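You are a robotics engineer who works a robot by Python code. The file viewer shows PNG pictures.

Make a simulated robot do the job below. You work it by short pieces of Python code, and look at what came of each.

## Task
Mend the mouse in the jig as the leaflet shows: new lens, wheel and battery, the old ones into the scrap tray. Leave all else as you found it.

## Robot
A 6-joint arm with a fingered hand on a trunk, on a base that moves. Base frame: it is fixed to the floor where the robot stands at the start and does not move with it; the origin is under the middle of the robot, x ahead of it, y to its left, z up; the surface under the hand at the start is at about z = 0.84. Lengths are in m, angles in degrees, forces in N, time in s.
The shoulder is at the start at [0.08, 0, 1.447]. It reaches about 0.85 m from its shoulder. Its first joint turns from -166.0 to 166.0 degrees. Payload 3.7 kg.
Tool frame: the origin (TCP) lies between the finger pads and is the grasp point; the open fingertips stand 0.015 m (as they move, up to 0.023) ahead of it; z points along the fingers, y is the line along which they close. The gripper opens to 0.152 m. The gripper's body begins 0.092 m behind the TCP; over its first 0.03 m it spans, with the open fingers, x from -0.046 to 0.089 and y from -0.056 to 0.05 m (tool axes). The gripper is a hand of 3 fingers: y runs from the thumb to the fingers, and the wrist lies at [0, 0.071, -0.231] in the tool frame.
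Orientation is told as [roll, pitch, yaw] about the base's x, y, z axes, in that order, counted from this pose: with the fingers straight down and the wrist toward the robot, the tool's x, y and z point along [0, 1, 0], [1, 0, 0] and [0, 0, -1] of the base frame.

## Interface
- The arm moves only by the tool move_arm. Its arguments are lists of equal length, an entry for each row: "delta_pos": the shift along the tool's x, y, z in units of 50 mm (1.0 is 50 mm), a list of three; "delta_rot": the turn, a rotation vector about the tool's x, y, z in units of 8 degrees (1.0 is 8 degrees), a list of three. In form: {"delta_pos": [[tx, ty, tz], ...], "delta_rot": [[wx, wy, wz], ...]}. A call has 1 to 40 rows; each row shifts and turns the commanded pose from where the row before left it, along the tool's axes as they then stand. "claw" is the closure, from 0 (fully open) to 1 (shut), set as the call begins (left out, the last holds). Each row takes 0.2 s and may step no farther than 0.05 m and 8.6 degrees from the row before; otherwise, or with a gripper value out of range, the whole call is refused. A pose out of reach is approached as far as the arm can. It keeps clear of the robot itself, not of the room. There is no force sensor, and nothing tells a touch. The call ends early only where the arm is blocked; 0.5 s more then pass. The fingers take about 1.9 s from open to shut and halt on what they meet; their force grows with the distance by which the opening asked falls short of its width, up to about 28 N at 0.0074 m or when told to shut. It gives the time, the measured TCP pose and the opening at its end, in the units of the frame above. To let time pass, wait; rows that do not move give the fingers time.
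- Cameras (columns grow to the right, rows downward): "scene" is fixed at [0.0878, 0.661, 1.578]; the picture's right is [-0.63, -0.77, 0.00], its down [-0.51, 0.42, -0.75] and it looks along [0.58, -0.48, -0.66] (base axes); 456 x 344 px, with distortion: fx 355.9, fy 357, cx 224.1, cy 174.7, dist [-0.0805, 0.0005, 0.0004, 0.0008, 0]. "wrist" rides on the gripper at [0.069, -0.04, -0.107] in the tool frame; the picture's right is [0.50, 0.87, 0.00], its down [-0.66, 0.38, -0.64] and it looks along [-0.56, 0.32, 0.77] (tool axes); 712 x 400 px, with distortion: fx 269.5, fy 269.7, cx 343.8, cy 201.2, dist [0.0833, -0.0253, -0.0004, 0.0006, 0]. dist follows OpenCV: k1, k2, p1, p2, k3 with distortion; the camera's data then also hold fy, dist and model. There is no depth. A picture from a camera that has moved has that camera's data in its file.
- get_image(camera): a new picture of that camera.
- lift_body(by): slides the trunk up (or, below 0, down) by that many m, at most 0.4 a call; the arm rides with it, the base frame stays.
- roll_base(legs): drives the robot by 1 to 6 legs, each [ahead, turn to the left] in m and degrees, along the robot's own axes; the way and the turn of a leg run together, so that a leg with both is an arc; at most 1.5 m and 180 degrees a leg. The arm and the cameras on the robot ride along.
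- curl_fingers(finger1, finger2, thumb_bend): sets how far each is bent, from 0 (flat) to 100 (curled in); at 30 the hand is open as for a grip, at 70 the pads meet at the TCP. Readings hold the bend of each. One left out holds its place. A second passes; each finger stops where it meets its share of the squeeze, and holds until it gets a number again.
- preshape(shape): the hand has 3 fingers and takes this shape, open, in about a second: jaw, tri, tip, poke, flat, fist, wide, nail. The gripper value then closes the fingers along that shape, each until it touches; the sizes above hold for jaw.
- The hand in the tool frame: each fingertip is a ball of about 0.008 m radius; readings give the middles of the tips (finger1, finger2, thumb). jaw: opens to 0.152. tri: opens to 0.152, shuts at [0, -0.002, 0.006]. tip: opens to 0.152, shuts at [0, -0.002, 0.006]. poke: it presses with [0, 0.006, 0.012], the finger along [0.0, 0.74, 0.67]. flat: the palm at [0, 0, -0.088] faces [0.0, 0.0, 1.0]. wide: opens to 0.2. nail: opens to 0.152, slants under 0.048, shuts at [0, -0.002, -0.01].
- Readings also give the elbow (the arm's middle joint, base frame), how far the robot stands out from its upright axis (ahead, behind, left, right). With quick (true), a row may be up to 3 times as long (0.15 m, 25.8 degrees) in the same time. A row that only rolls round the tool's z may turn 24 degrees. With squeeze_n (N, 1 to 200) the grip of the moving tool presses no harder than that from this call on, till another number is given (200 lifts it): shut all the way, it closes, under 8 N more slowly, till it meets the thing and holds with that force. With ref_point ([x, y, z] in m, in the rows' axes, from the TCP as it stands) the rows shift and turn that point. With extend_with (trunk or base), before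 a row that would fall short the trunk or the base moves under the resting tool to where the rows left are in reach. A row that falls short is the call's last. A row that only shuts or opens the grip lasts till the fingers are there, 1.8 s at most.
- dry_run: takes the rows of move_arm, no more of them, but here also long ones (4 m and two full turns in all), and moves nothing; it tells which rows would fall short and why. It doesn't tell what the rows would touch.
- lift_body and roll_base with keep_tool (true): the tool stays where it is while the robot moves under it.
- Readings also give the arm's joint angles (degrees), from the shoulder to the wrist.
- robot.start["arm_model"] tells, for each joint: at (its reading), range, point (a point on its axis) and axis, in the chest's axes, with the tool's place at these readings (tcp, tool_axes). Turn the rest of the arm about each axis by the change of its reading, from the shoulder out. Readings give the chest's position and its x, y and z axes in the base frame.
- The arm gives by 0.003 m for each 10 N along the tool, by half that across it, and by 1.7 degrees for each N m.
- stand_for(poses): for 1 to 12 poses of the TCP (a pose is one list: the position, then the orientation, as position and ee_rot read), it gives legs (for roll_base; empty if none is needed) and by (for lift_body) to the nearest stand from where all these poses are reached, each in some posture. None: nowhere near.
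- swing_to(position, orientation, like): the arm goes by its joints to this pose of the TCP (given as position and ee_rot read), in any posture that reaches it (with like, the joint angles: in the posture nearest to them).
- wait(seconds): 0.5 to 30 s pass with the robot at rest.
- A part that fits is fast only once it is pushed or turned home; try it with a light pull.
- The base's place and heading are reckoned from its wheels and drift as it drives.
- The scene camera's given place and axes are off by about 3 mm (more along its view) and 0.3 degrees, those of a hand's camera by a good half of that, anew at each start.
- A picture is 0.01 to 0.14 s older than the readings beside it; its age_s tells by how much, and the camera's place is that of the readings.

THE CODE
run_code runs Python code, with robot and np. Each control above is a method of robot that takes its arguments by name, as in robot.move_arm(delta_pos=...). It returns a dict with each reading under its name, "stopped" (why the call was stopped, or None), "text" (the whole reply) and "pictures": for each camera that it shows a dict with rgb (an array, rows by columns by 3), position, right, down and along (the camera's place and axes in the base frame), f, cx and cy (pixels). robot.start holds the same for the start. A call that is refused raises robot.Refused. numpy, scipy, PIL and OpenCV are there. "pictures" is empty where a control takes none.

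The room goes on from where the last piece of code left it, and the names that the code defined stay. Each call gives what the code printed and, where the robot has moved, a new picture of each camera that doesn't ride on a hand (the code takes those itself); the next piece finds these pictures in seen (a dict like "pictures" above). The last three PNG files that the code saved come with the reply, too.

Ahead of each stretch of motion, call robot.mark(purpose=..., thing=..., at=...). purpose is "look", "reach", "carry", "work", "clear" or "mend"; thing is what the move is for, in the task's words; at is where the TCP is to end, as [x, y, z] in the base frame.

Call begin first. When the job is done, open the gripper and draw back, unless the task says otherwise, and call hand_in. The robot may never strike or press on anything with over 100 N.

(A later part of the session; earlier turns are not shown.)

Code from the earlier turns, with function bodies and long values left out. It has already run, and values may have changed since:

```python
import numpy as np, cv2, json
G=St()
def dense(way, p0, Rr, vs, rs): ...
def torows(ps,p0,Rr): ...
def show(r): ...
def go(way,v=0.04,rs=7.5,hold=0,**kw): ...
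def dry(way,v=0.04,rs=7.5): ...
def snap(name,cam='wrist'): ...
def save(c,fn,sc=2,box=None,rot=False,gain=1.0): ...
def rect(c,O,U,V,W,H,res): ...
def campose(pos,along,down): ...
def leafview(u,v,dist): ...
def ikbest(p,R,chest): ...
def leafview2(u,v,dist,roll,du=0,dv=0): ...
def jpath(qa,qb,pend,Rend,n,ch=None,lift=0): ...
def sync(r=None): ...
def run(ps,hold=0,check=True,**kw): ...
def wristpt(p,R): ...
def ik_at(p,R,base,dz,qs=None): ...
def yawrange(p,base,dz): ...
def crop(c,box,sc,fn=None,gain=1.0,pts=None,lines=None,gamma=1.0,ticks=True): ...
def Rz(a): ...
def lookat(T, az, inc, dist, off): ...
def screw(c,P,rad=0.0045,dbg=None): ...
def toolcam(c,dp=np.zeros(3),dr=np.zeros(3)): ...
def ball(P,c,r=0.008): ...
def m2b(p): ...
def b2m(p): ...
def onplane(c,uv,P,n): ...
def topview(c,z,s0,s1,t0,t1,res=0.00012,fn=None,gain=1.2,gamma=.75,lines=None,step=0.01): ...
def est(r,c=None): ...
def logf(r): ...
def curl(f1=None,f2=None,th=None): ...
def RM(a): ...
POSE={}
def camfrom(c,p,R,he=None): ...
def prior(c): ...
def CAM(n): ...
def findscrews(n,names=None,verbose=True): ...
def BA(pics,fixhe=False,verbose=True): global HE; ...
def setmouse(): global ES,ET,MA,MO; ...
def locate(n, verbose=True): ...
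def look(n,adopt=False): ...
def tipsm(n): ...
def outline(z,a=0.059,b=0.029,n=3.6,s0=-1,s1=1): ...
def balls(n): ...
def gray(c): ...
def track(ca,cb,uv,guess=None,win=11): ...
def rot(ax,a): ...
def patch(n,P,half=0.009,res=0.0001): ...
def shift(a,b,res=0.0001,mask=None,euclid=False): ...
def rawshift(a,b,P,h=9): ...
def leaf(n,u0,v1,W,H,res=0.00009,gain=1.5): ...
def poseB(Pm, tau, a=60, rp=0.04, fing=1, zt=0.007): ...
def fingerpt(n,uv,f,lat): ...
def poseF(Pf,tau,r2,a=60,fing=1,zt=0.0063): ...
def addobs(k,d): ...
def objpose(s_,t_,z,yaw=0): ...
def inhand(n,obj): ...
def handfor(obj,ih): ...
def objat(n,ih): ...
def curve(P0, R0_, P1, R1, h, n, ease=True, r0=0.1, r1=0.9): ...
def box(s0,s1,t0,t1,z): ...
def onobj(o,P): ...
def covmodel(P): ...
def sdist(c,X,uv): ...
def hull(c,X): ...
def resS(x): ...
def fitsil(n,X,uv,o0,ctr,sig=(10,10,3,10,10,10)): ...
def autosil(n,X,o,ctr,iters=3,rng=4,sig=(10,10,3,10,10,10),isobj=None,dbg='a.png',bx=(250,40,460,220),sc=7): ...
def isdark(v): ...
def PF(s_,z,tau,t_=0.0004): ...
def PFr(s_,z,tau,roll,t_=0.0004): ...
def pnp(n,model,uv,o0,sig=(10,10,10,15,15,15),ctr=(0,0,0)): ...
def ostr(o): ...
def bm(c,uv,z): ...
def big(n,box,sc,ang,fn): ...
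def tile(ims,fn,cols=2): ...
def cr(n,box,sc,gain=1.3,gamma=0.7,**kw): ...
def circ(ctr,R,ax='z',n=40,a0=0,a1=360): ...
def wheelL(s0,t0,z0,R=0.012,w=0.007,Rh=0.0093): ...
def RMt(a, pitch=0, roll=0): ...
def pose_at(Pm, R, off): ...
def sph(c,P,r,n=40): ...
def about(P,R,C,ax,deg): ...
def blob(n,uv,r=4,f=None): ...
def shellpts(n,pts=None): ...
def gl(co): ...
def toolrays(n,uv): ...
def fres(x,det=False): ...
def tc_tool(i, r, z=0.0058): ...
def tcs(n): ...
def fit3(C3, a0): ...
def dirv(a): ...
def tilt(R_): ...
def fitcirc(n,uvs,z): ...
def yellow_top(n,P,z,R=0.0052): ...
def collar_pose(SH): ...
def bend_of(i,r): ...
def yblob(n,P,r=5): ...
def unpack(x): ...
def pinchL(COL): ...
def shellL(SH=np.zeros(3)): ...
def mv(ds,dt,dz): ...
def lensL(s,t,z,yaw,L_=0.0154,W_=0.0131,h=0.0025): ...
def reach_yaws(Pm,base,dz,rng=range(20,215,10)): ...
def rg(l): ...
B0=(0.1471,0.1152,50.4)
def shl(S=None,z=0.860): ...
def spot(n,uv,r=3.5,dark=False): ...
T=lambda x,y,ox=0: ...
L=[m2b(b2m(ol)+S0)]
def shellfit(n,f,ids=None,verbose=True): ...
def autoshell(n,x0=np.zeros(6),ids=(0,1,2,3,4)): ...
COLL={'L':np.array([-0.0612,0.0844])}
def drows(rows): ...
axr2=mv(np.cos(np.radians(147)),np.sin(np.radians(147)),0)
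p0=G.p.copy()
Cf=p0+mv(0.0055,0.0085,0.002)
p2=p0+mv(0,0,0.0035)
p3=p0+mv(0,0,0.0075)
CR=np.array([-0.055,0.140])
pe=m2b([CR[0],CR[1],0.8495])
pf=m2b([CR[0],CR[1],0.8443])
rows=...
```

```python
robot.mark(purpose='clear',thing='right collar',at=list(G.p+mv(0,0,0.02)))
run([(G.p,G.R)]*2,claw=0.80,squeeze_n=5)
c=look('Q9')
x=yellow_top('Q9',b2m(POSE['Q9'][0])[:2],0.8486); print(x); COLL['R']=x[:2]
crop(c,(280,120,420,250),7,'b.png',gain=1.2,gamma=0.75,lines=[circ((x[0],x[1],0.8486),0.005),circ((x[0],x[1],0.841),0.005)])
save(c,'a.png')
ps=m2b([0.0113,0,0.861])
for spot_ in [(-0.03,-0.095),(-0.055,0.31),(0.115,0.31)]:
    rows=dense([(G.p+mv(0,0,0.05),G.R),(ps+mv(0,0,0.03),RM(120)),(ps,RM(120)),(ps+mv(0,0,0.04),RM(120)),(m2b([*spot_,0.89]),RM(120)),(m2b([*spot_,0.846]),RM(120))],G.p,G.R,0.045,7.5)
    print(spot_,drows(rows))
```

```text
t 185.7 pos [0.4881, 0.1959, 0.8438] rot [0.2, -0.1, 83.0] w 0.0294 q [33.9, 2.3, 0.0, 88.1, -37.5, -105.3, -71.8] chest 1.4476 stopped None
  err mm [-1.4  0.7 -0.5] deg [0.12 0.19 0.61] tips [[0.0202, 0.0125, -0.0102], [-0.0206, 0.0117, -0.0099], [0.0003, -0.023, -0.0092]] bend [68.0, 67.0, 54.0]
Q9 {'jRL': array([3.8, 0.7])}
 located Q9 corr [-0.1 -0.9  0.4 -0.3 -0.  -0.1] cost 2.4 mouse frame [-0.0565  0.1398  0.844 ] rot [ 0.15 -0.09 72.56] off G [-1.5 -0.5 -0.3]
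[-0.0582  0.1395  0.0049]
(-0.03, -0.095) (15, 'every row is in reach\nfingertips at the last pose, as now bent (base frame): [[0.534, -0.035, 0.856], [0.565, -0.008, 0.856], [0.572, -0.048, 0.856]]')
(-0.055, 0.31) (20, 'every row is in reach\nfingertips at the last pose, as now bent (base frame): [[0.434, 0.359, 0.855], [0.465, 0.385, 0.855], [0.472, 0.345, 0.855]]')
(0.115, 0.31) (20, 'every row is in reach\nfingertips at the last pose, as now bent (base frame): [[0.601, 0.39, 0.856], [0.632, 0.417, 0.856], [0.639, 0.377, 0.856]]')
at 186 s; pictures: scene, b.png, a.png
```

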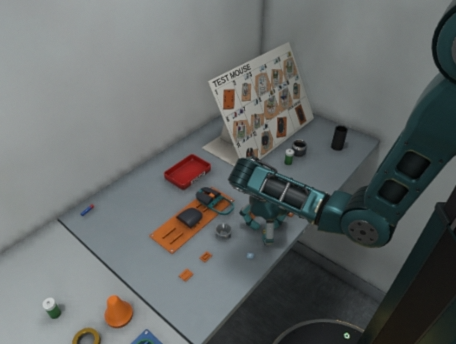

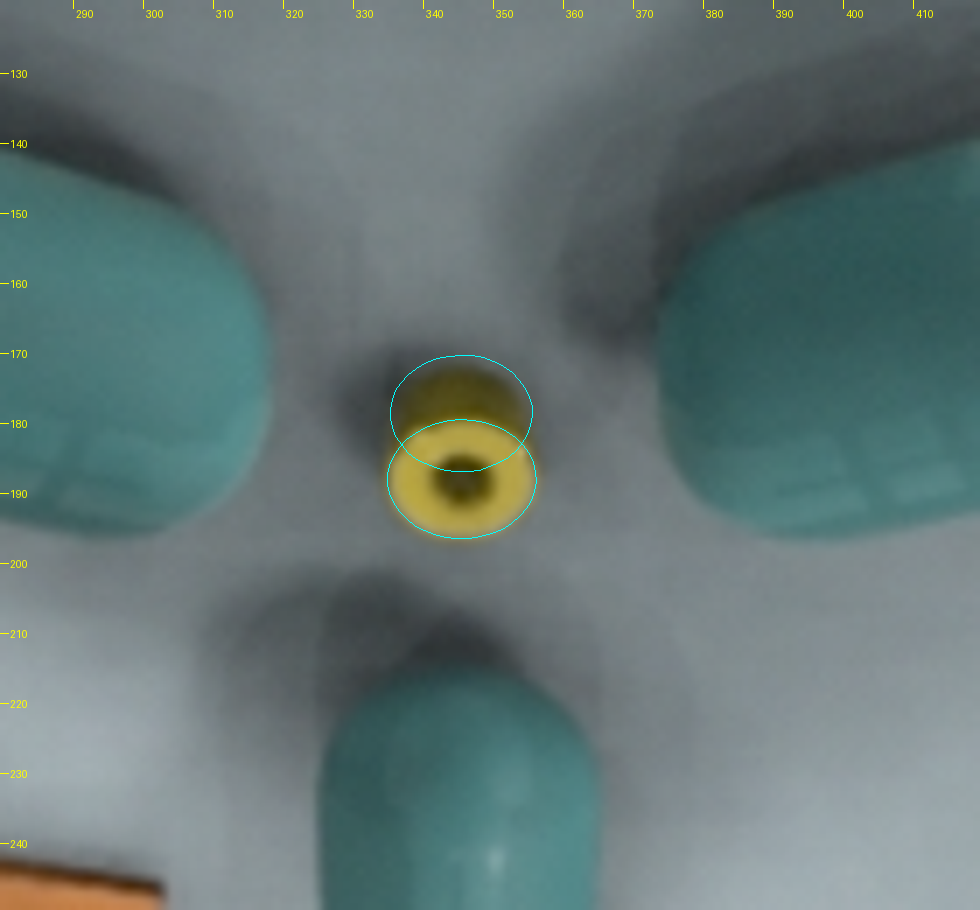

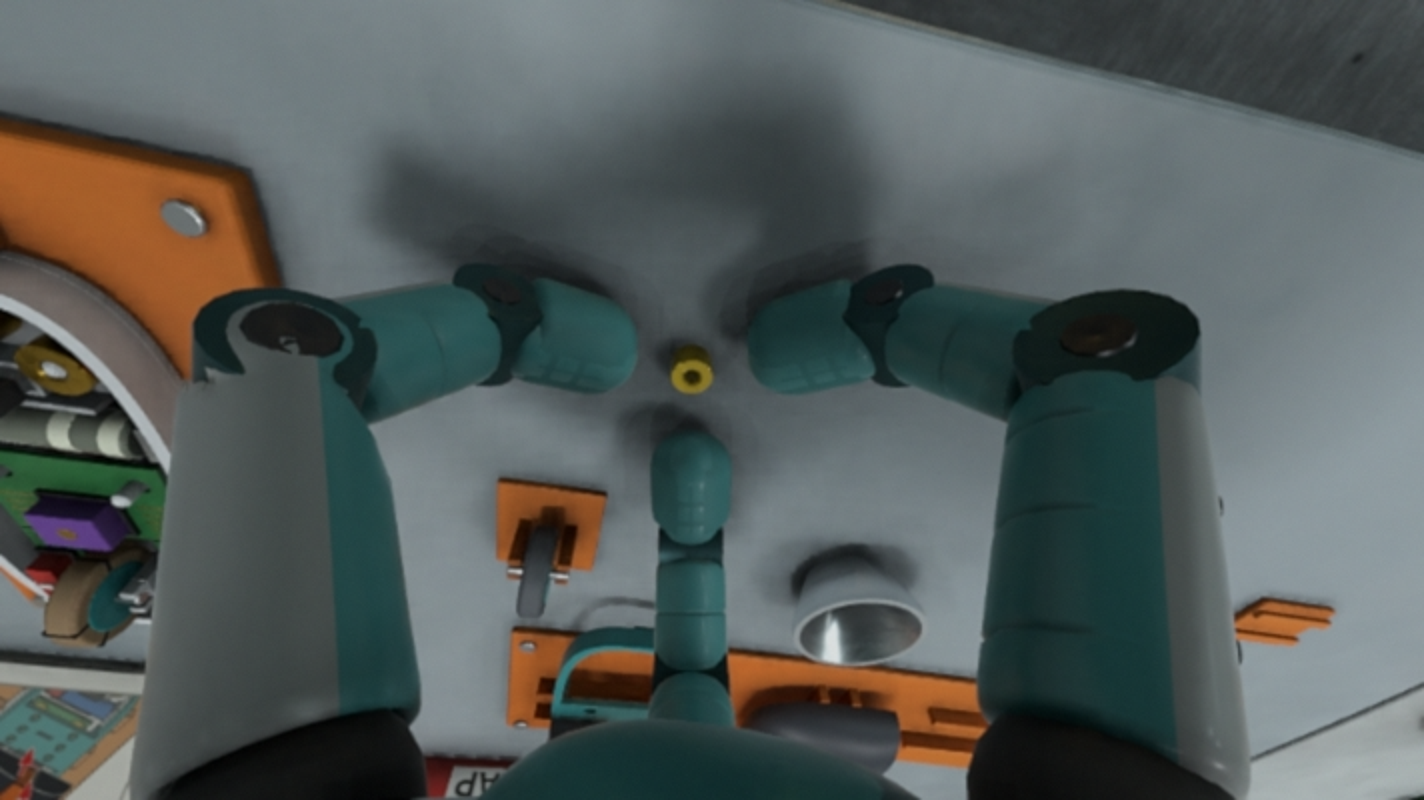

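```python
G.p,G.R=POSE['Q9'][0].copy(),POSE['Q9'][1].copy()
ph=m2b([0.0113,0,0.876])
robot.mark(purpose='reach',thing='circuit board',at=list(ps))
rows=[(G.p+mv(0,0,0.009),G.R)]+curve(G.p+mv(0,0,0.009),G.R,ph,RM(120),(0.065,0.035),12)
run(rows,hold=1)
c=look('R0'); save(c,'a.png'); print(tipsm('R0'))
autoshell('R0',ids=(0,1,2,3))
topview(c,0.865,-0.02,0.05,-0.03,0.03,0.00008,'b.png',step=0.005)
```

```text
t 188.7 pos [0.5803, 0.07, 0.8773] rot [0.0, 0.1, 129.8] w 0.0294 q [59.3, 6.6, 0.0, 89.9, -27.5, -66.8, -134.7] chest 1.4476 stopped None
  err mm [0.4 0.6 1.3] deg [-0.08 -0.06 -0.59] tips [[0.0202, 0.0125, -0.0102], [-0.0206, 0.0117, -0.0099], [0.0003, -0.023, -0.0092]] bend [68.0, 67.0, 54.0]
R0 {'jFL': array([-0.6,  0.8])}
 located R0 corr [-0.4 -0.1 -0.4 -0.2  0.3  0.1] cost 1.1 mouse frame [0.0109 0.0007 0.8765] rot [  0.07   0.07 119.47] off G [-0.5  0.6  0.5]
[[-0.0129  0.0016  0.8867]
 [ 0.0231  0.021   0.8863]
 [ 0.0219 -0.0195  0.8857]]
R0 [-0.42  0.23  1.78 -2.08  2.63  3.43] 1.53
at 189 s; pictures: scene, a.png, b.png
```

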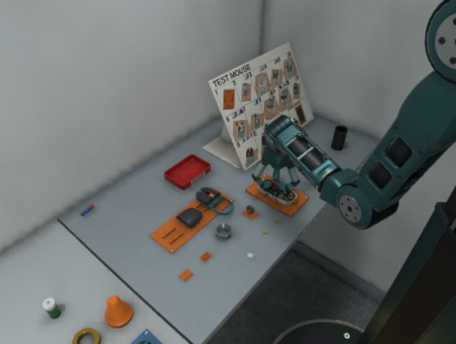

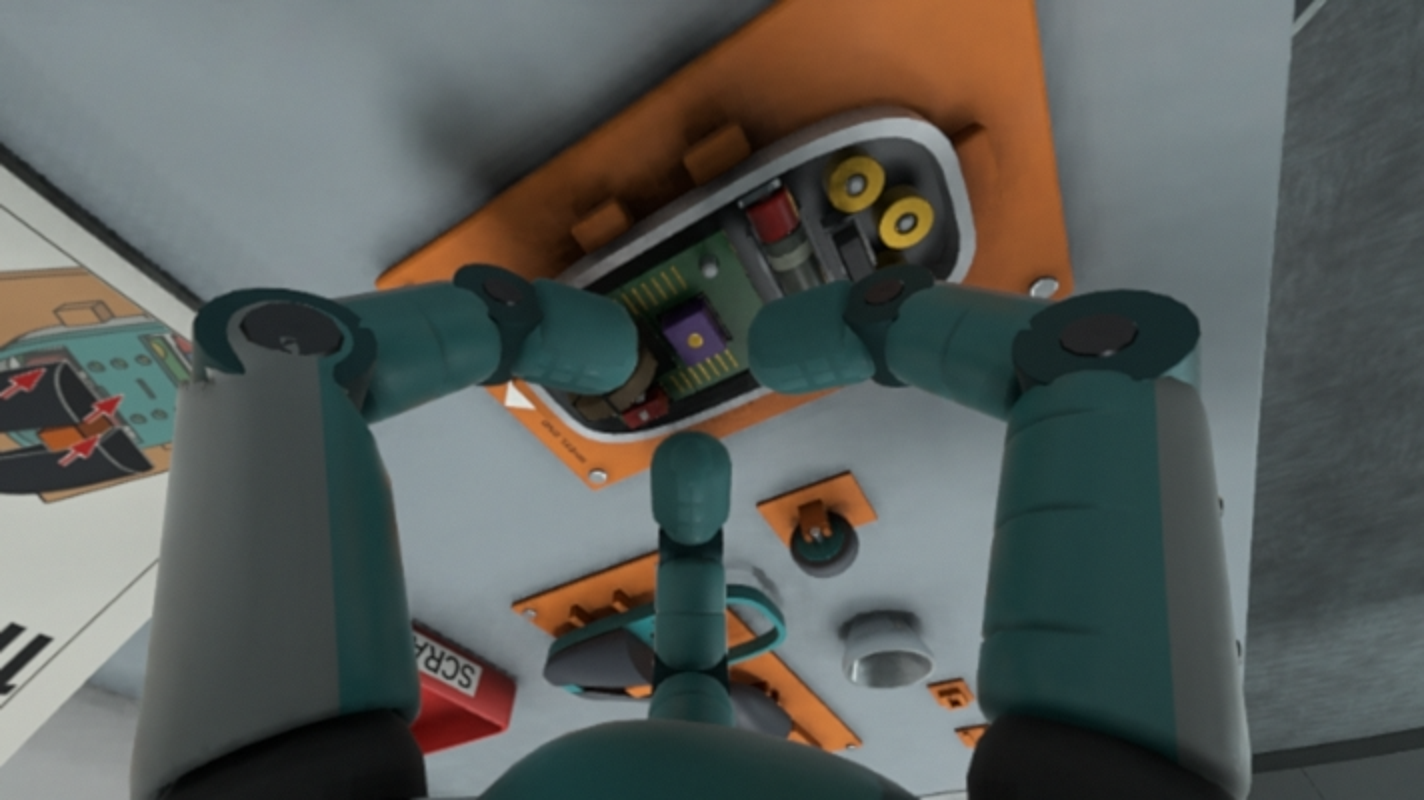

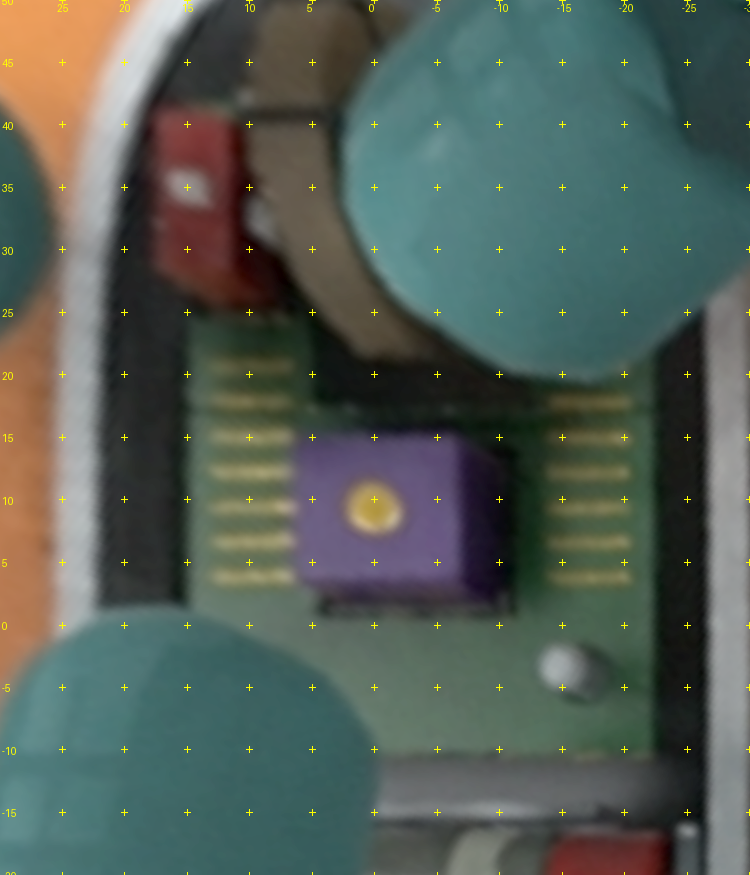

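```python
G.p,G.R=POSE['R0'][0].copy(),POSE['R0'][1].copy()
ps=m2b([0.0112,-0.0002,0.8613])
robot.mark(purpose='reach',thing='circuit board',at=list(ps))
go([(ps+mv(0,0,0.009),RM(120),0.003),(ps,RM(120),0.003)],hold=1,claw=0.85,squeeze_n=5)
c=look('R1'); print(tipsm('R1'))
def box(s0,s1,t0,t1,z): return m2b([[s0,t0,z],[s1,t0,z],[s1,t1,z],[s0,t1,z],[s0,t0,z]])
crop(c,(270,110,460,260),5,'b.png',gain=1.2,gamma=0.75,lines=[box(0.003,0.0153,-0.007,0.0066,0.865)])
```

```text
t 190.2 pos [0.5812, 0.0692, 0.8613] rot [0.0, 0.0, 130.4] w 0.0226 q [59.5, 7.0, 0.0, 86.2, -27.9, -63.5, -133.6] chest 1.4476 stopped None
  err mm [ 1.3 -0.   0. ] deg [0.   0.   0.01] tips [[0.0173, 0.0104, -0.0097], [-0.0176, 0.0099, -0.0105], [-0.0004, -0.0204, -0.0098]] bend [70.0, 70.0, 56.0]
R1 {'jFL': array([-0.3, -0.1])}
 located R1 corr [-0.1  0.1  0.   0.   0.   0.1] cost 0.1 mouse frame [ 0.0115 -0.0008  0.8615] rot [  0.01   0.04 120.01] off G [ 0.4 -0.6  0.2]
[[-0.0087 -0.0005  0.8712]
 [ 0.0218  0.0165  0.872 ]
 [ 0.0221 -0.0183  0.8714]]
at 190 s; pictures: scene, b.png
```

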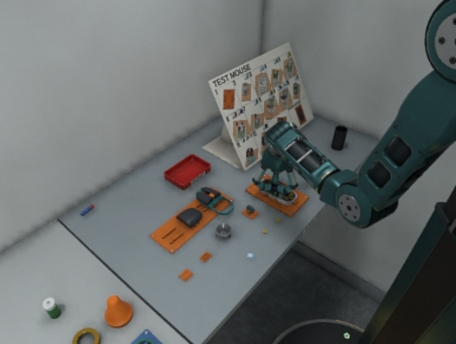

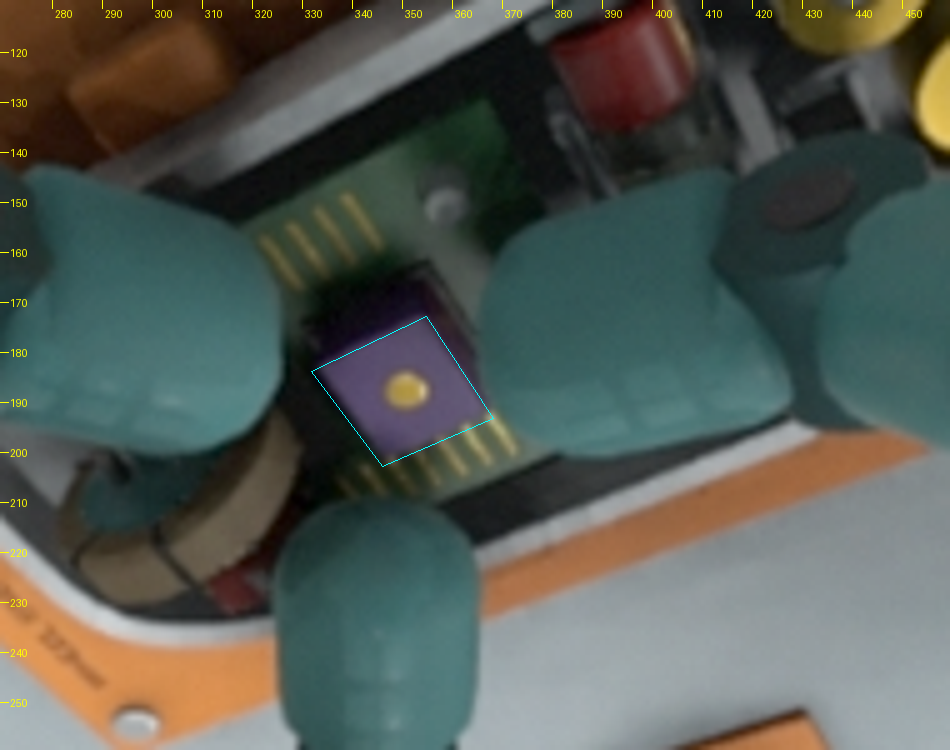

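```python
run([(G.p+mv(-0.0002,0.0004,-0.0004),G.R)],hold=3,claw=1.0,squeeze_n=5)
c=look('R2'); print(tipsm('R2'))
robot.mark(purpose='carry',thing='circuit board',at=list(G.p+mv(0,0,0.003)))
go([(G.p+mv(0,0,0.003),G.R,0.001)],hold=1)
c=look('R3')
tile([cr(n,(250,50,500,260),3,lines=L) for n in ['R1','R2','R3']],'b.png',2)
```

```text
t 191.8 pos [0.5797, 0.0703, 0.8604] rot [0.0, 0.0, 130.4] w 0.0098 q [59.4, 6.8, 0.0, 86.2, -28.0, -63.4, -133.4] chest 1.4476 stopped None
  err mm [ 0.1  0.7 -0.5] deg [0.   0.   0.01] tips [[0.0122, 0.0062, -0.0101], [-0.012, 0.0071, -0.0105], [-0.0008, -0.0136, -0.0097]] bend [73.0, 72.0, 60.0]
R2 {'jFL': array([-0.1, -0.4])}
 located R2 corr [ 0.   0.1  0.2  0.1 -0.1  0.1] cost 0.2 mouse frame [0.0111 0.     0.8604] rot [ -0.05   0.08 120.01] off G [ 0.2 -0.2 -0.5]
[[-0.0025 -0.0007  0.8705]
 [ 0.018   0.0122  0.8709]
 [ 0.0186 -0.0114  0.8701]]
t 192.8 pos [0.5798, 0.0694, 0.8637] rot [-0.1, 0.1, 130.4] w 0.0099 q [59.4, 6.8, 0.0, 86.9, -27.8, -63.9, -133.8] chest 1.4476 stopped None
  err mm [ 0.2 -0.2 -0.2] deg [-0.01 -0.14  0.01] tips [[0.0118, 0.0067, -0.0091], [-0.012, 0.0071, -0.0105], [-0.0008, -0.0136, -0.0097]] bend [73.0, 72.0, 60.0]
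R3 {'jFL': array([ 0.1, -0.8])}
 located R3 corr [ 0.1  0.2  0.4  0.2 -0.2  0. ] cost 0.7 mouse frame [ 0.0111 -0.0001  0.8636] rot [ -0.05   0.12 120.  ] off G [ 0.1 -0.3 -0.3]
at 193 s; pictures: scene, b.png
```

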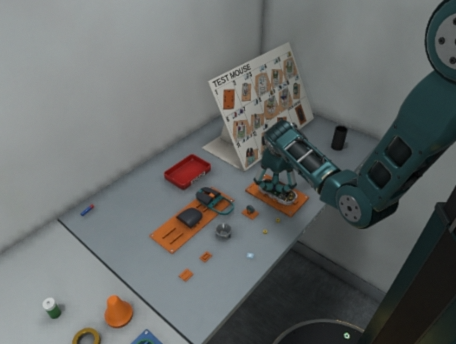

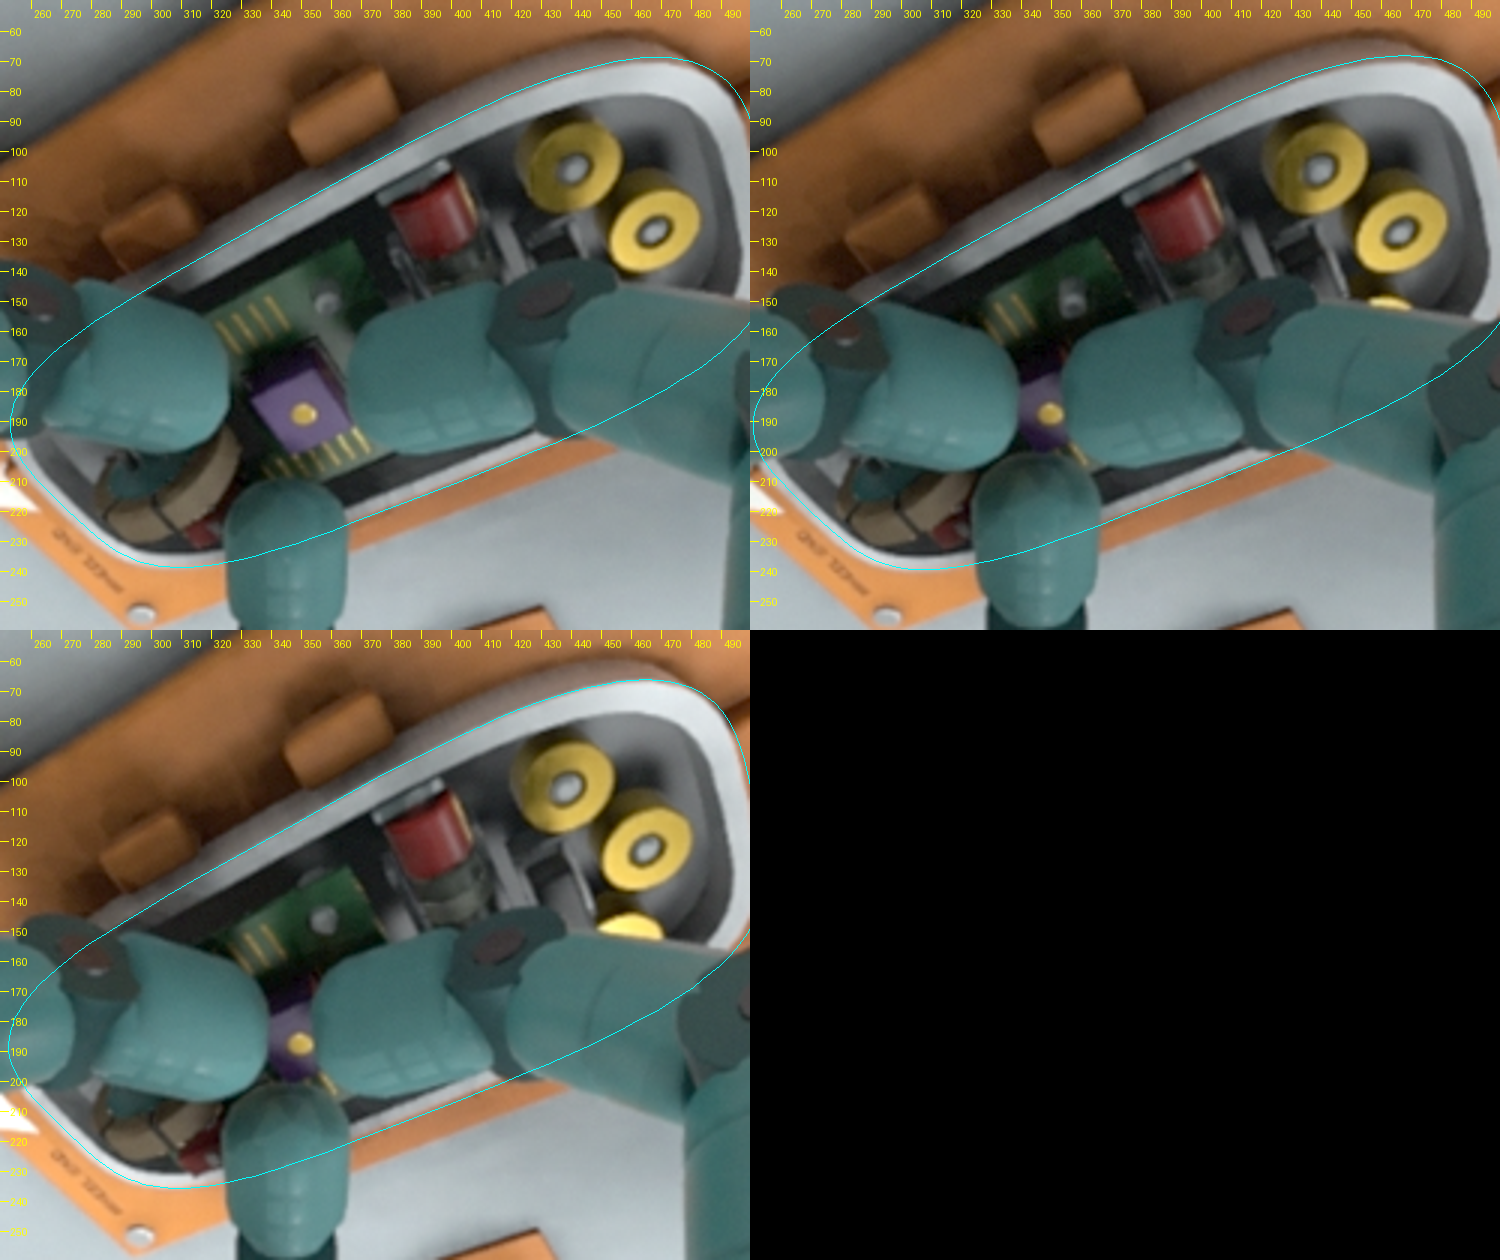

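```python
robot.mark(purpose='carry',thing='circuit board',at=list(G.p+mv(0,0,0.022)))
go([(G.p+mv(0,0,0.010),G.R,0.0017),(G.p+mv(0,0,0.022),G.R,0.004)])
c=look('R4'); save(c,'a.png')
tile([cr(n,(250,50,500,260),5,lines=L) for n in ['R4']],'b.png',1)
```

```text
t 195.0 pos [0.5793, 0.0693, 0.8859] rot [-0.1, 0.0, 130.4] w 0.0098 q [59.5, 6.6, 0.0, 91.9, -26.8, -68.2, -136.2] chest 1.4476 stopped None
  err mm [-0.3 -0.3  0. ] deg [ 0.06 -0.08  0.01] tips [[0.0125, 0.0068, -0.0103], [-0.012, 0.0071, -0.0105], [-0.0008, -0.0136, -0.0097]] bend [73.0, 72.0, 60.0]
R4 {'jFR': array([ 1.3, -0.6]), 'jFL': array([ 1.1, -0. ]), 'jRL': array([ 1.4, -0.3])}
 located R4 corr [ 0.7 -0.1  0.1 -0.4 -0.2  0.1] cost 2.5 mouse frame [ 0.0104 -0.0004  0.8857] rot [ -0.06   0.08 120.06] off G [-0.5 -0.7 -0.2]
at 195 s; pictures: scene, a.png, b.png
```

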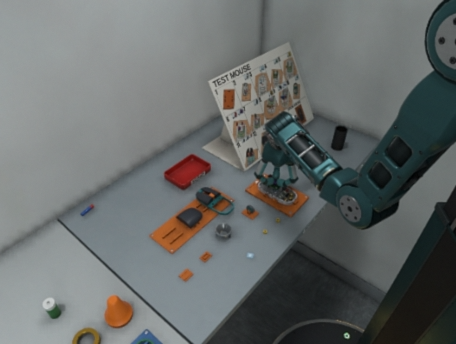

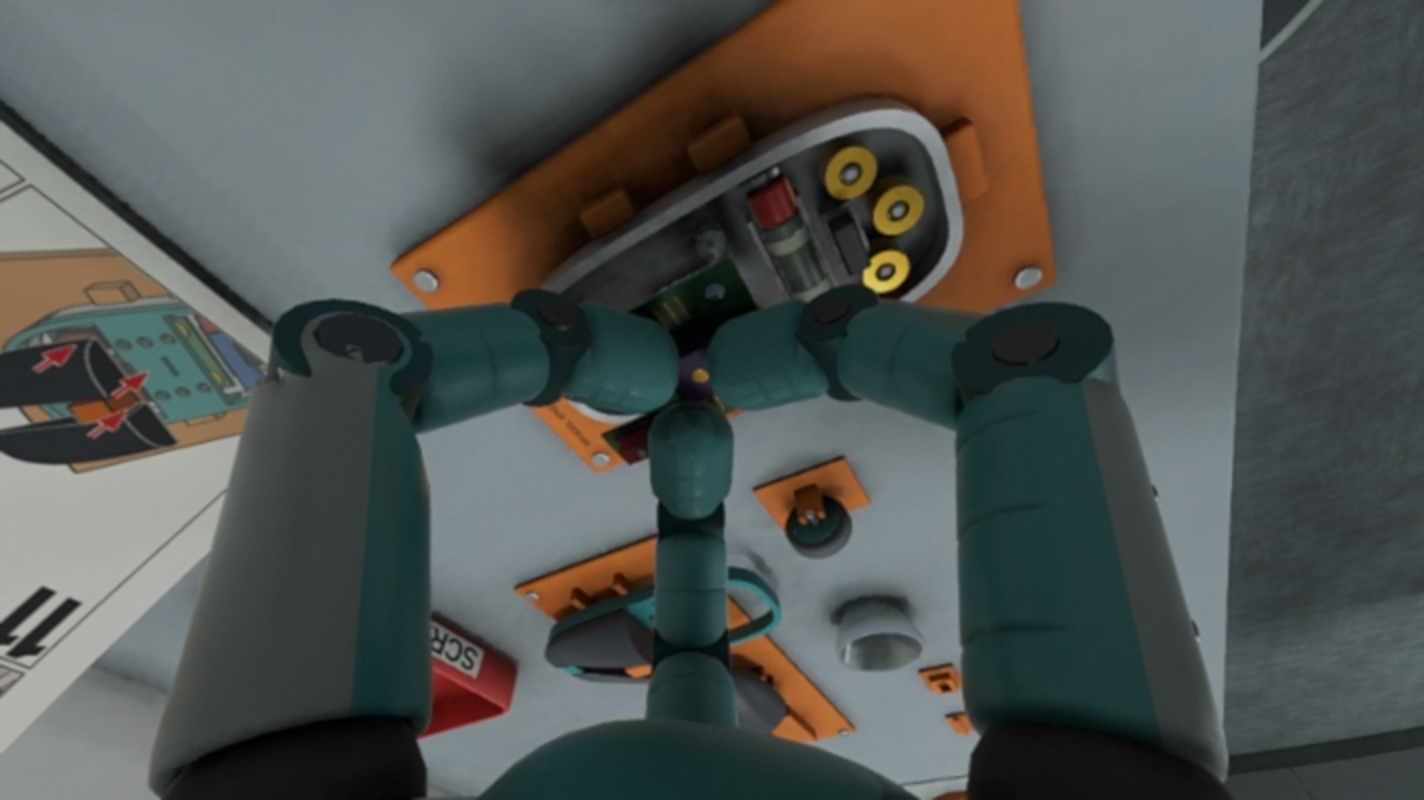

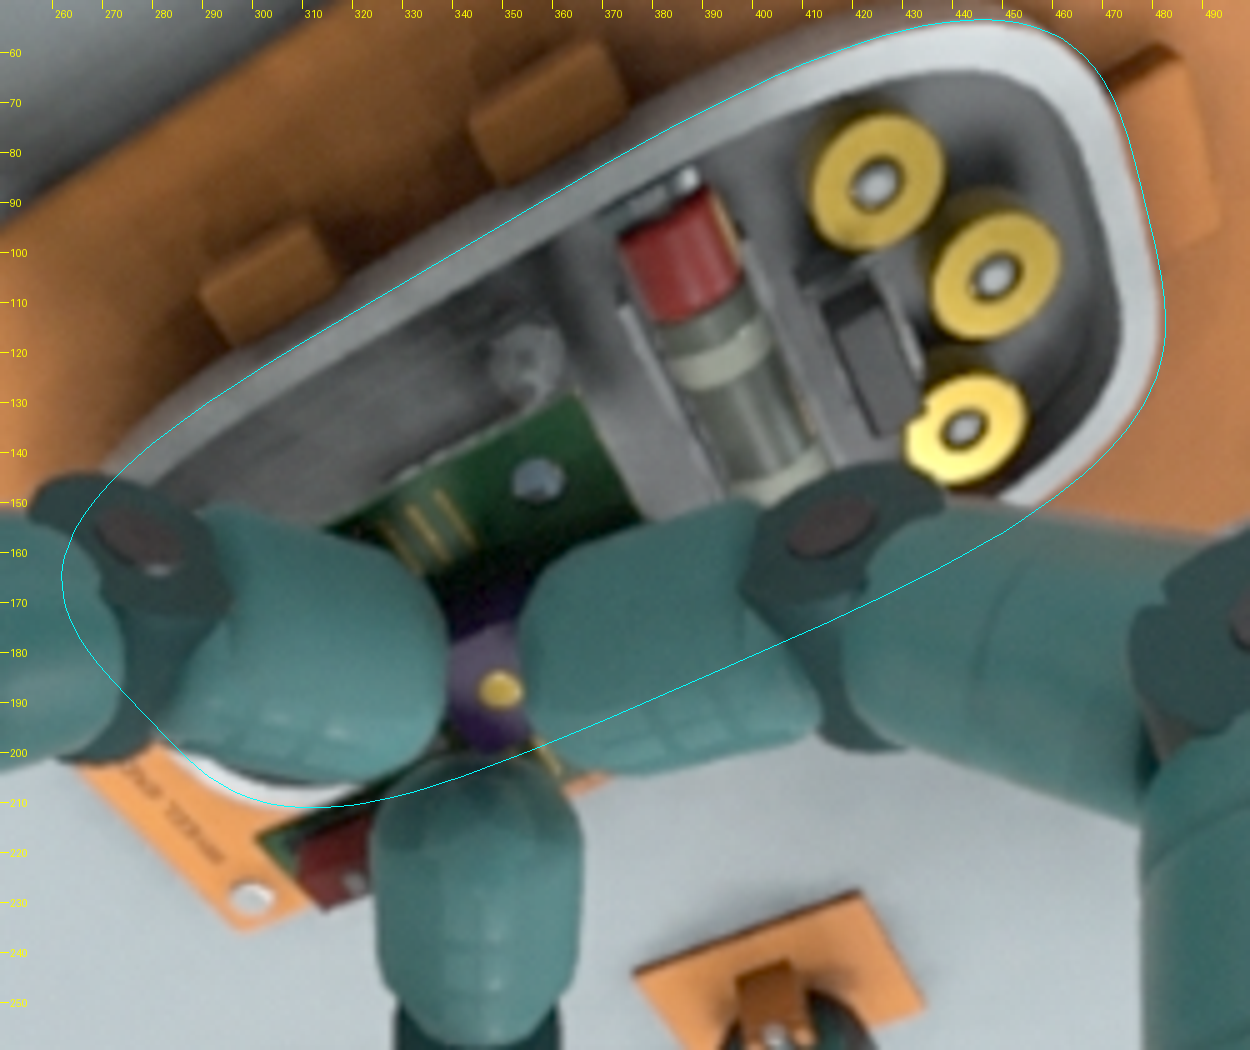

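```python
PB=np.array([-0.040,-0.100])
pe=m2b([PB[0],PB[1],0.8515]); pf=m2b([PB[0],PB[1],0.8462])
robot.mark(purpose='carry',thing='circuit board',at=list(pf))
rows=curve(G.p,G.R,pe,RM(120),(0.015,0.05),10)
run(rows,hold=1)
c=look('R5'); save(c,'a.png')
```

```text
t 197.4 pos [0.5487, -0.0375, 0.8526] rot [-0.1, 0.0, 130.4] w 0.0098 q [78.2, 7.8, 0.0, 82.9, -17.2, -53.9, -152.7] chest 1.4476 stopped None
  err mm [1.2 0.7 1.1] deg [ 0.06 -0.08  0.01] tips [[0.0125, 0.0068, -0.0103], [-0.012, 0.0071, -0.0105], [-0.0008, -0.0136, -0.0097]] bend [73.0, 73.0, 60.0]
R5 {'jRR': array([-0.4,  0.1])}
 located R5 corr [-0.2 -0.   0.   0.   0.   0.1] cost 0.1 mouse frame [-0.0385 -0.1002  0.8519] rot [ -0.09   0.04 120.06] off G [1.5 0.1 0.4]
at 197 s; pictures: scene, a.png
```

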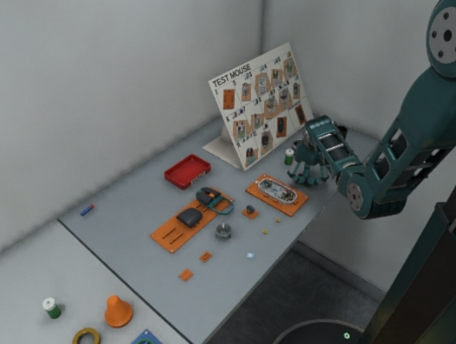

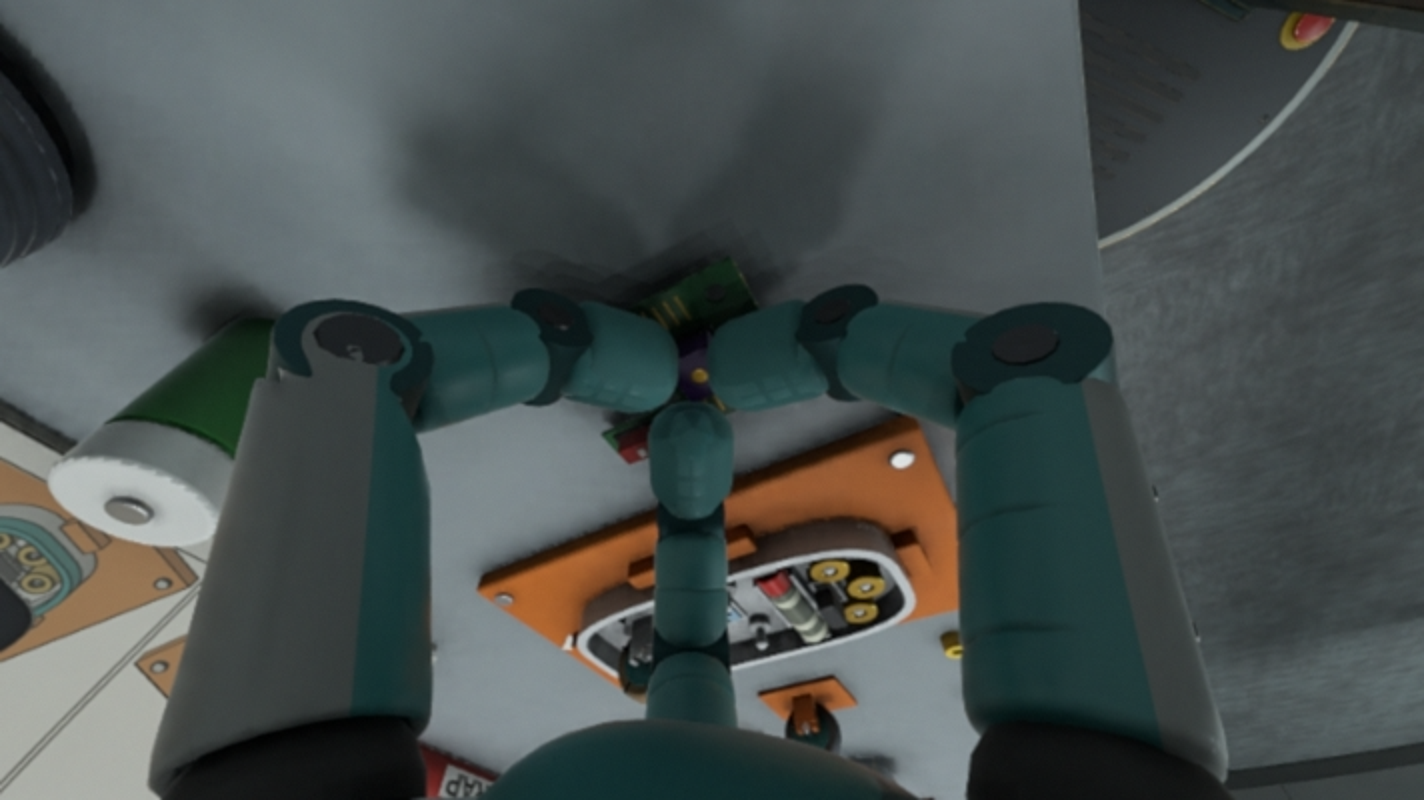

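```python
go([(G.p+mv(0,0,-0.0057),G.R,0.002)],hold=1)
c=look('R6')
robot.mark(purpose='clear',thing='circuit board',at=list(G.p+mv(0,0,0.02)))
run([(G.p,G.R)]*2,claw=0.78,squeeze_n=5)
c=look('R7')
tile([cr(n,(270,100,430,250),5) for n in ['R6','R7']],'b.png',2)
```

```text
t 198.3 pos [0.5483, -0.038, 0.8466] rot [0.0, 0.0, 130.4] w 0.0098 q [78.4, 7.9, 0.0, 81.5, -17.4, -52.7, -152.4] chest 1.4476 stopped None
  err mm [0.8 0.2 0.8] deg [0.   0.   0.01] tips [[0.0125, 0.0068, -0.0103], [-0.012, 0.0071, -0.0105], [-0.0008, -0.0136, -0.0097]] bend [73.0, 73.0, 60.0]
R6 {'jRR': array([-0.9, -0.6])}
 located R6 corr [-0.3  0.2  0.3  0.1  0.1  0.1] cost 0.7 mouse frame [-0.0396 -0.1002  0.8459] rot [ -0.01   0.02 119.97] off G [ 0.5 -0.1  0.1]
t 199.9 pos [0.5486, -0.038, 0.8469] rot [0.0, 0.0, 130.4] w 0.0324 q [78.4, 7.9, 0.0, 81.6, -17.4, -52.7, -152.4] chest 1.4476 stopped None
  err mm [1.1 0.2 1.1] deg [0.   0.   0.01] tips [[0.0208, 0.0116, -0.0093], [-0.0222, 0.0128, -0.0099], [0.0005, -0.0247, -0.01]] bend [67.0, 66.0, 53.0]
R7 {'jRR': array([-0.6, -0.4])}
 located R7 corr [-0.2  0.1  0.2  0.1  0.1  0. ] cost 0.3 mouse frame [-0.0392 -0.1003  0.8462] rot [ -0.03   0.05 119.97] off G [ 0.8 -0.2  0.4]
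at 200 s; pictures: scene, b.png
```

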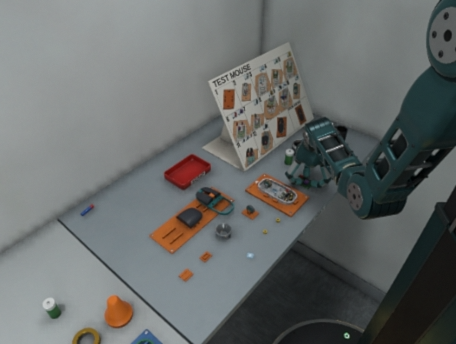

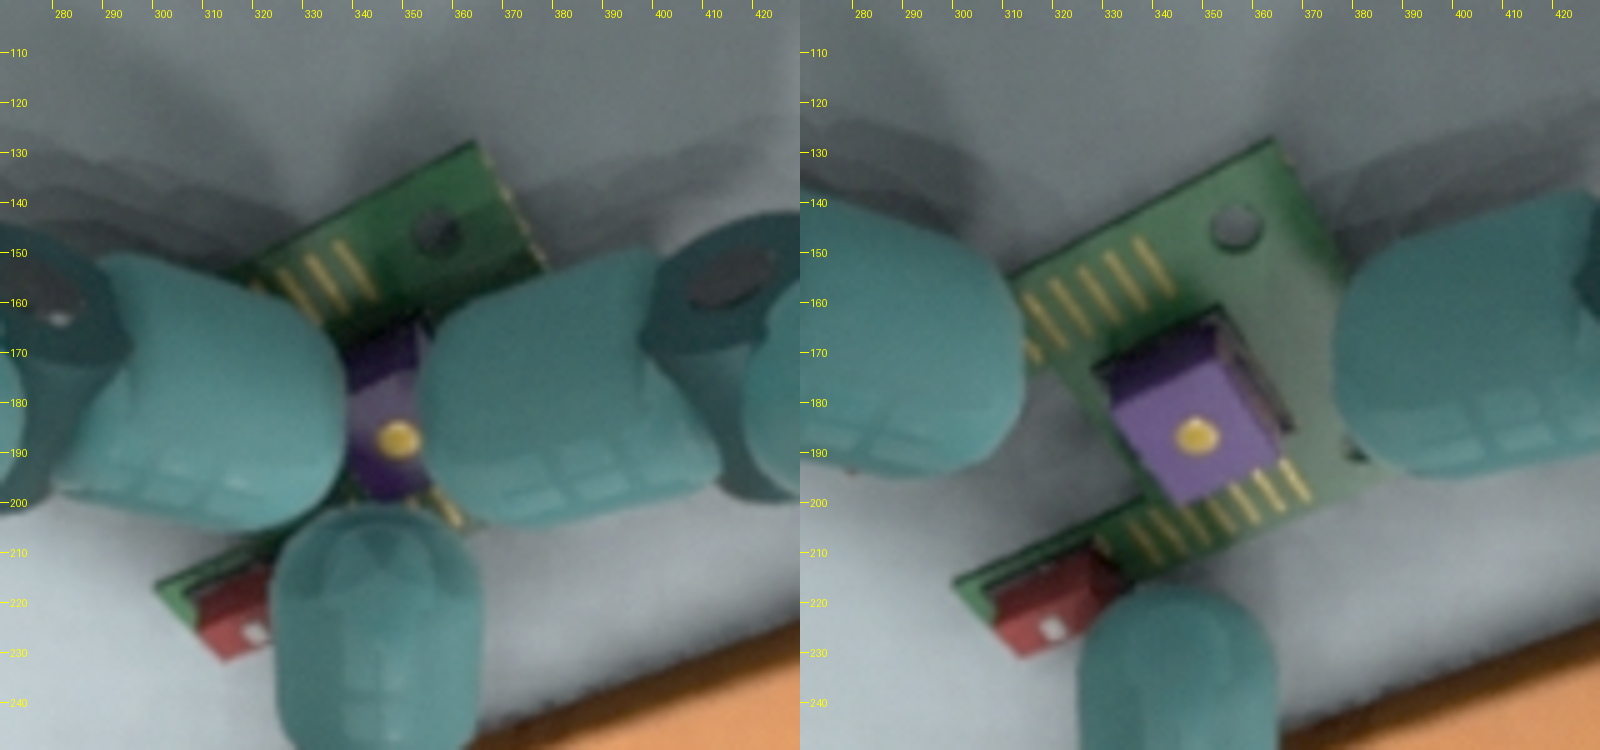

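```python
PCBH=(m2b([-0.0394,-0.1003,0.8455]),120)
print(B0)
s=seen['scene']
crop(s,(150,140,230,200),12,'b.png')
crop(s,(240,160,330,230),12,'a.png')
```

```text
(0.1471, 0.1152, 50.4)
at 200 s; pictures: b.png, a.png
```

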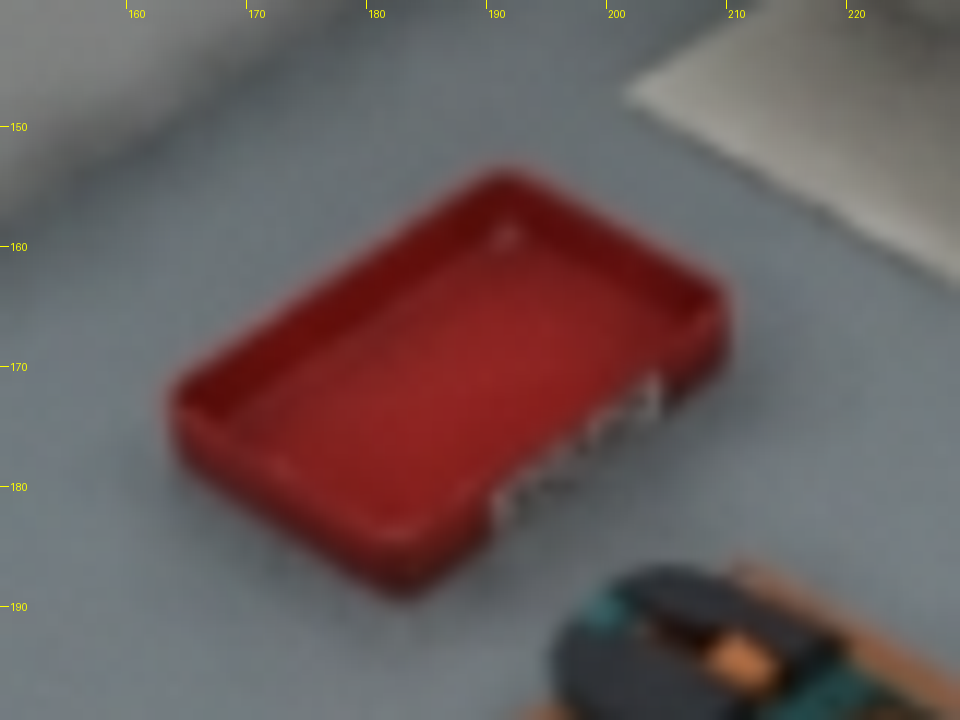

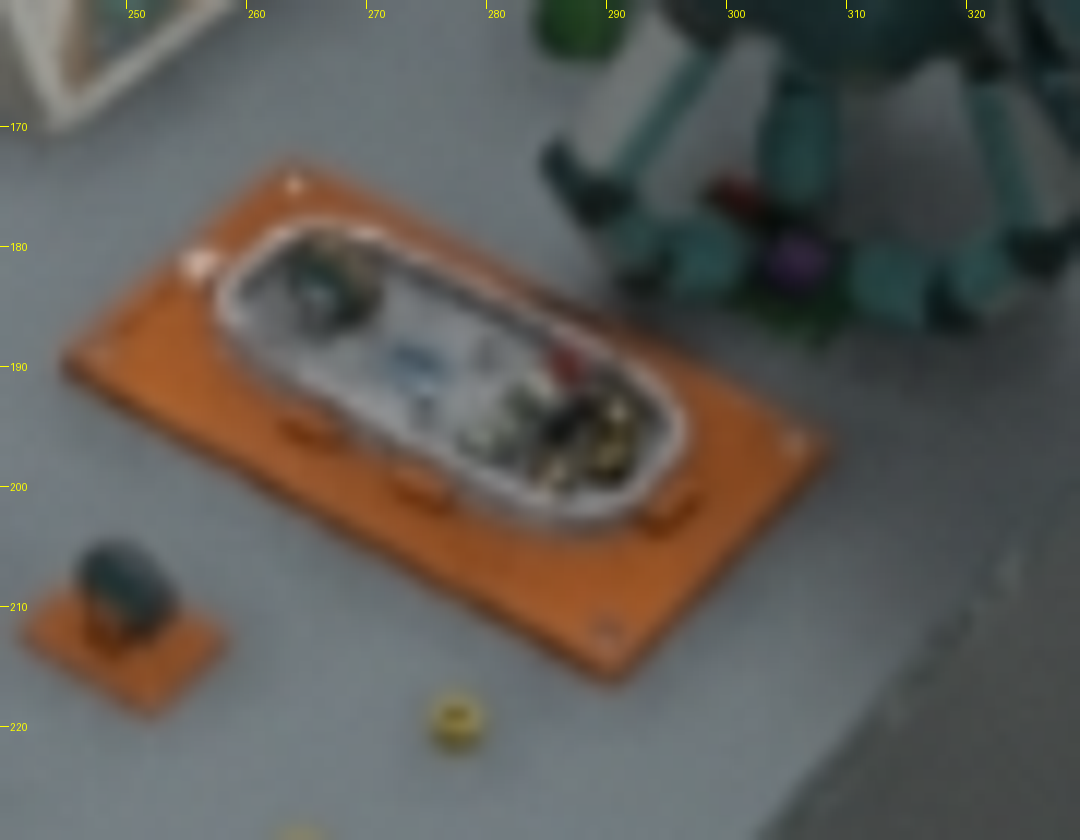

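```python
for z in (0.855,0.861):
    print(z,[bm(s,u,z)[:2].round(3).tolist() for u in [(191.3,152.8),(210.8,164),(182.5,186),(163,172.5)]])
print('bottom near corner',bm(s,(183,189.8),0.841), bm(s,(210,168.5),0.841))
spots={'jig':(0.0,0,0.86),'wheel':(0.035,0,0.87),'tray':(0.255,0.10,0.875),'pcb':(-0.04,-0.10,0.846),'colL':(-0.061,0.084,0.845),'colR':(-0.058,0.14,0.845),'lens':(-0.073,0.226,0.84),'nwheel':(0.0155,0.11,0.865),'frame':(0.087,0.147,0.867),'cover':(0.124,0.24,0.87),'nbat':tuple(b2m([0.868,0.53,0.842]))}
def rr(l): return ('%d-%d'%(l[0],l[-1]) if l else '-')
for adv,dz in [(0,0),(0,-0.1),(0,-0.15),(0.06,0),(0.06,-0.1),(0.11,0),(0.11,-0.1),(0.11,-0.2)]:
    b=(B0[0]+adv*np.cos(np.radians(B0[2])),B0[1]+adv*np.sin(np.radians(B0[2])),B0[2])
    print(adv,dz,{k:rr(reach_yaws(v,b,dz)) for k,v in spots.items()})
```

```text
0.855 [[0.321, 0.03], [0.233, 0.031], [0.229, 0.162], [0.319, 0.158]]
0.861 [[0.315, 0.035], [0.228, 0.036], [0.224, 0.166], [0.313, 0.162]]
bottom near corner [0.2271 0.1626 0.841 ] [0.2313 0.037  0.841 ]
0 0 {'jig': '20-210', 'wheel': '20-210', 'tray': '-', 'pcb': '20-210', 'colL': '50-210', 'colR': '60-210', 'lens': '70-210', 'nwheel': '50-210', 'frame': '30-210', 'cover': '90-210', 'nbat': '-'}
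0 -0.1 {'jig': '60-210', 'wheel': '60-210', 'tray': '130-210', 'pcb': '40-210', 'colL': '80-210', 'colR': '90-210', 'lens': '110-210', 'nwheel': '80-210', 'frame': '80-210', 'cover': '80-210', 'nbat': '-'}
0 -0.15 {'jig': '80-210', 'wheel': '80-210', 'tray': '110-210', 'pcb': '50-210', 'colL': '90-210', 'colR': '100-210', 'lens': '120-210', 'nwheel': '100-210', 'frame': '90-210', 'cover': '100-210', 'nbat': '-'}
0.06 0 {'jig': '20-210', 'wheel': '20-210', 'tray': '150-190', 'pcb': '20-210', 'colL': '40-210', 'colR': '50-210', 'lens': '70-210', 'nwheel': '50-210', 'frame': '40-210', 'cover': '20-210', 'nbat': '-'}
0.06 -0.1 {'jig': '60-210', 'wheel': '60-210', 'tray': '90-210', 'pcb': '30-210', 'colL': '70-210', 'colR': '80-210', 'lens': '100-210', 'nwheel': '80-210', 'frame': '80-210', 'cover': '90-210', 'nbat': '-'}
0.11 0 {'jig': '20-210', 'wheel': '20-210', 'tray': '110-210', 'pcb': '20-210', 'colL': '30-210', 'colR': '40-210', 'lens': '60-210', 'nwheel': '40-210', 'frame': '50-210', 'cover': '50-210', 'nbat': '-'}
0.11 -0.1 {'jig': '50-210', 'wheel': '50-210', 'tray': '70-210', 'pcb': '20-210', 'colL': '60-210', 'colR': '70-210', 'lens': '100-210', 'nwheel': '70-210', 'frame': '80-210', 'cover': '90-210', 'nbat': '-'}
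0.11 -0.2 {'jig': '80-190', 'wheel': '80-200', 'tray': '60-210', 'pcb': '50-190', 'colL': '90-190', 'colR': '100-200', 'lens': '-', 'nwheel': '110-200', 'frame': '110-210', 'cover': '120-210', 'nbat': '-'}
at 200 s; pictures: none, as the robot has not moved
```

```python
G.p,G.R=POSE['R7'][0].copy(),POSE['R7'][1].copy()
ph=m2b([0.031,0,0.886])
robot.mark(purpose='reach',thing='old wheel',at=list(m2b([0.031,0,0.871])))
rows=[(G.p+mv(0,0,0.009),G.R)]+curve(G.p+mv(0,0,0.009),G.R,ph,RM(120),(0.06,0.025),10)
run(rows,hold=1)
c=look('W0'); save(c,'a.png'); print(tipsm('W0'))
crop(c,(290,90,470,230),7,'b.png',gain=1.3,gamma=0.75,lines=wheelL(0.037,0,0.863))
```

```text
t 202.5 pos [0.5992, 0.0731, 0.8871] rot [0.0, 0.0, 130.4] w 0.0324 q [58.4, 9.8, 0.0, 87.7, -27.6, -67.8, -134.7] chest 1.4476 stopped None
  err mm [-0.1  0.1  1.1] deg [-0.   -0.    0.01] tips [[0.0208, 0.0116, -0.0093], [-0.0222, 0.0128, -0.0099], [0.0005, -0.0247, -0.01]] bend [67.0, 66.0, 53.0]
W0 {'jFL': array([-0.6,  1.5]), 'jRL': array([-2.5,  2.8])}
 located W0 corr [-0.9 -1.1 -0.  -0.3  0.3  0.7] cost 5.4 mouse frame [ 0.0303 -0.0004  0.886 ] rot [  0.02   0.04 120.05] off G [-0.6 -0.6  0. ]
[[ 0.0065 -0.0008  0.8953]
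 [ 0.0431  0.0218  0.8959]
 [ 0.0422 -0.0221  0.8961]]
at 203 s; pictures: scene, a.png, b.png
```

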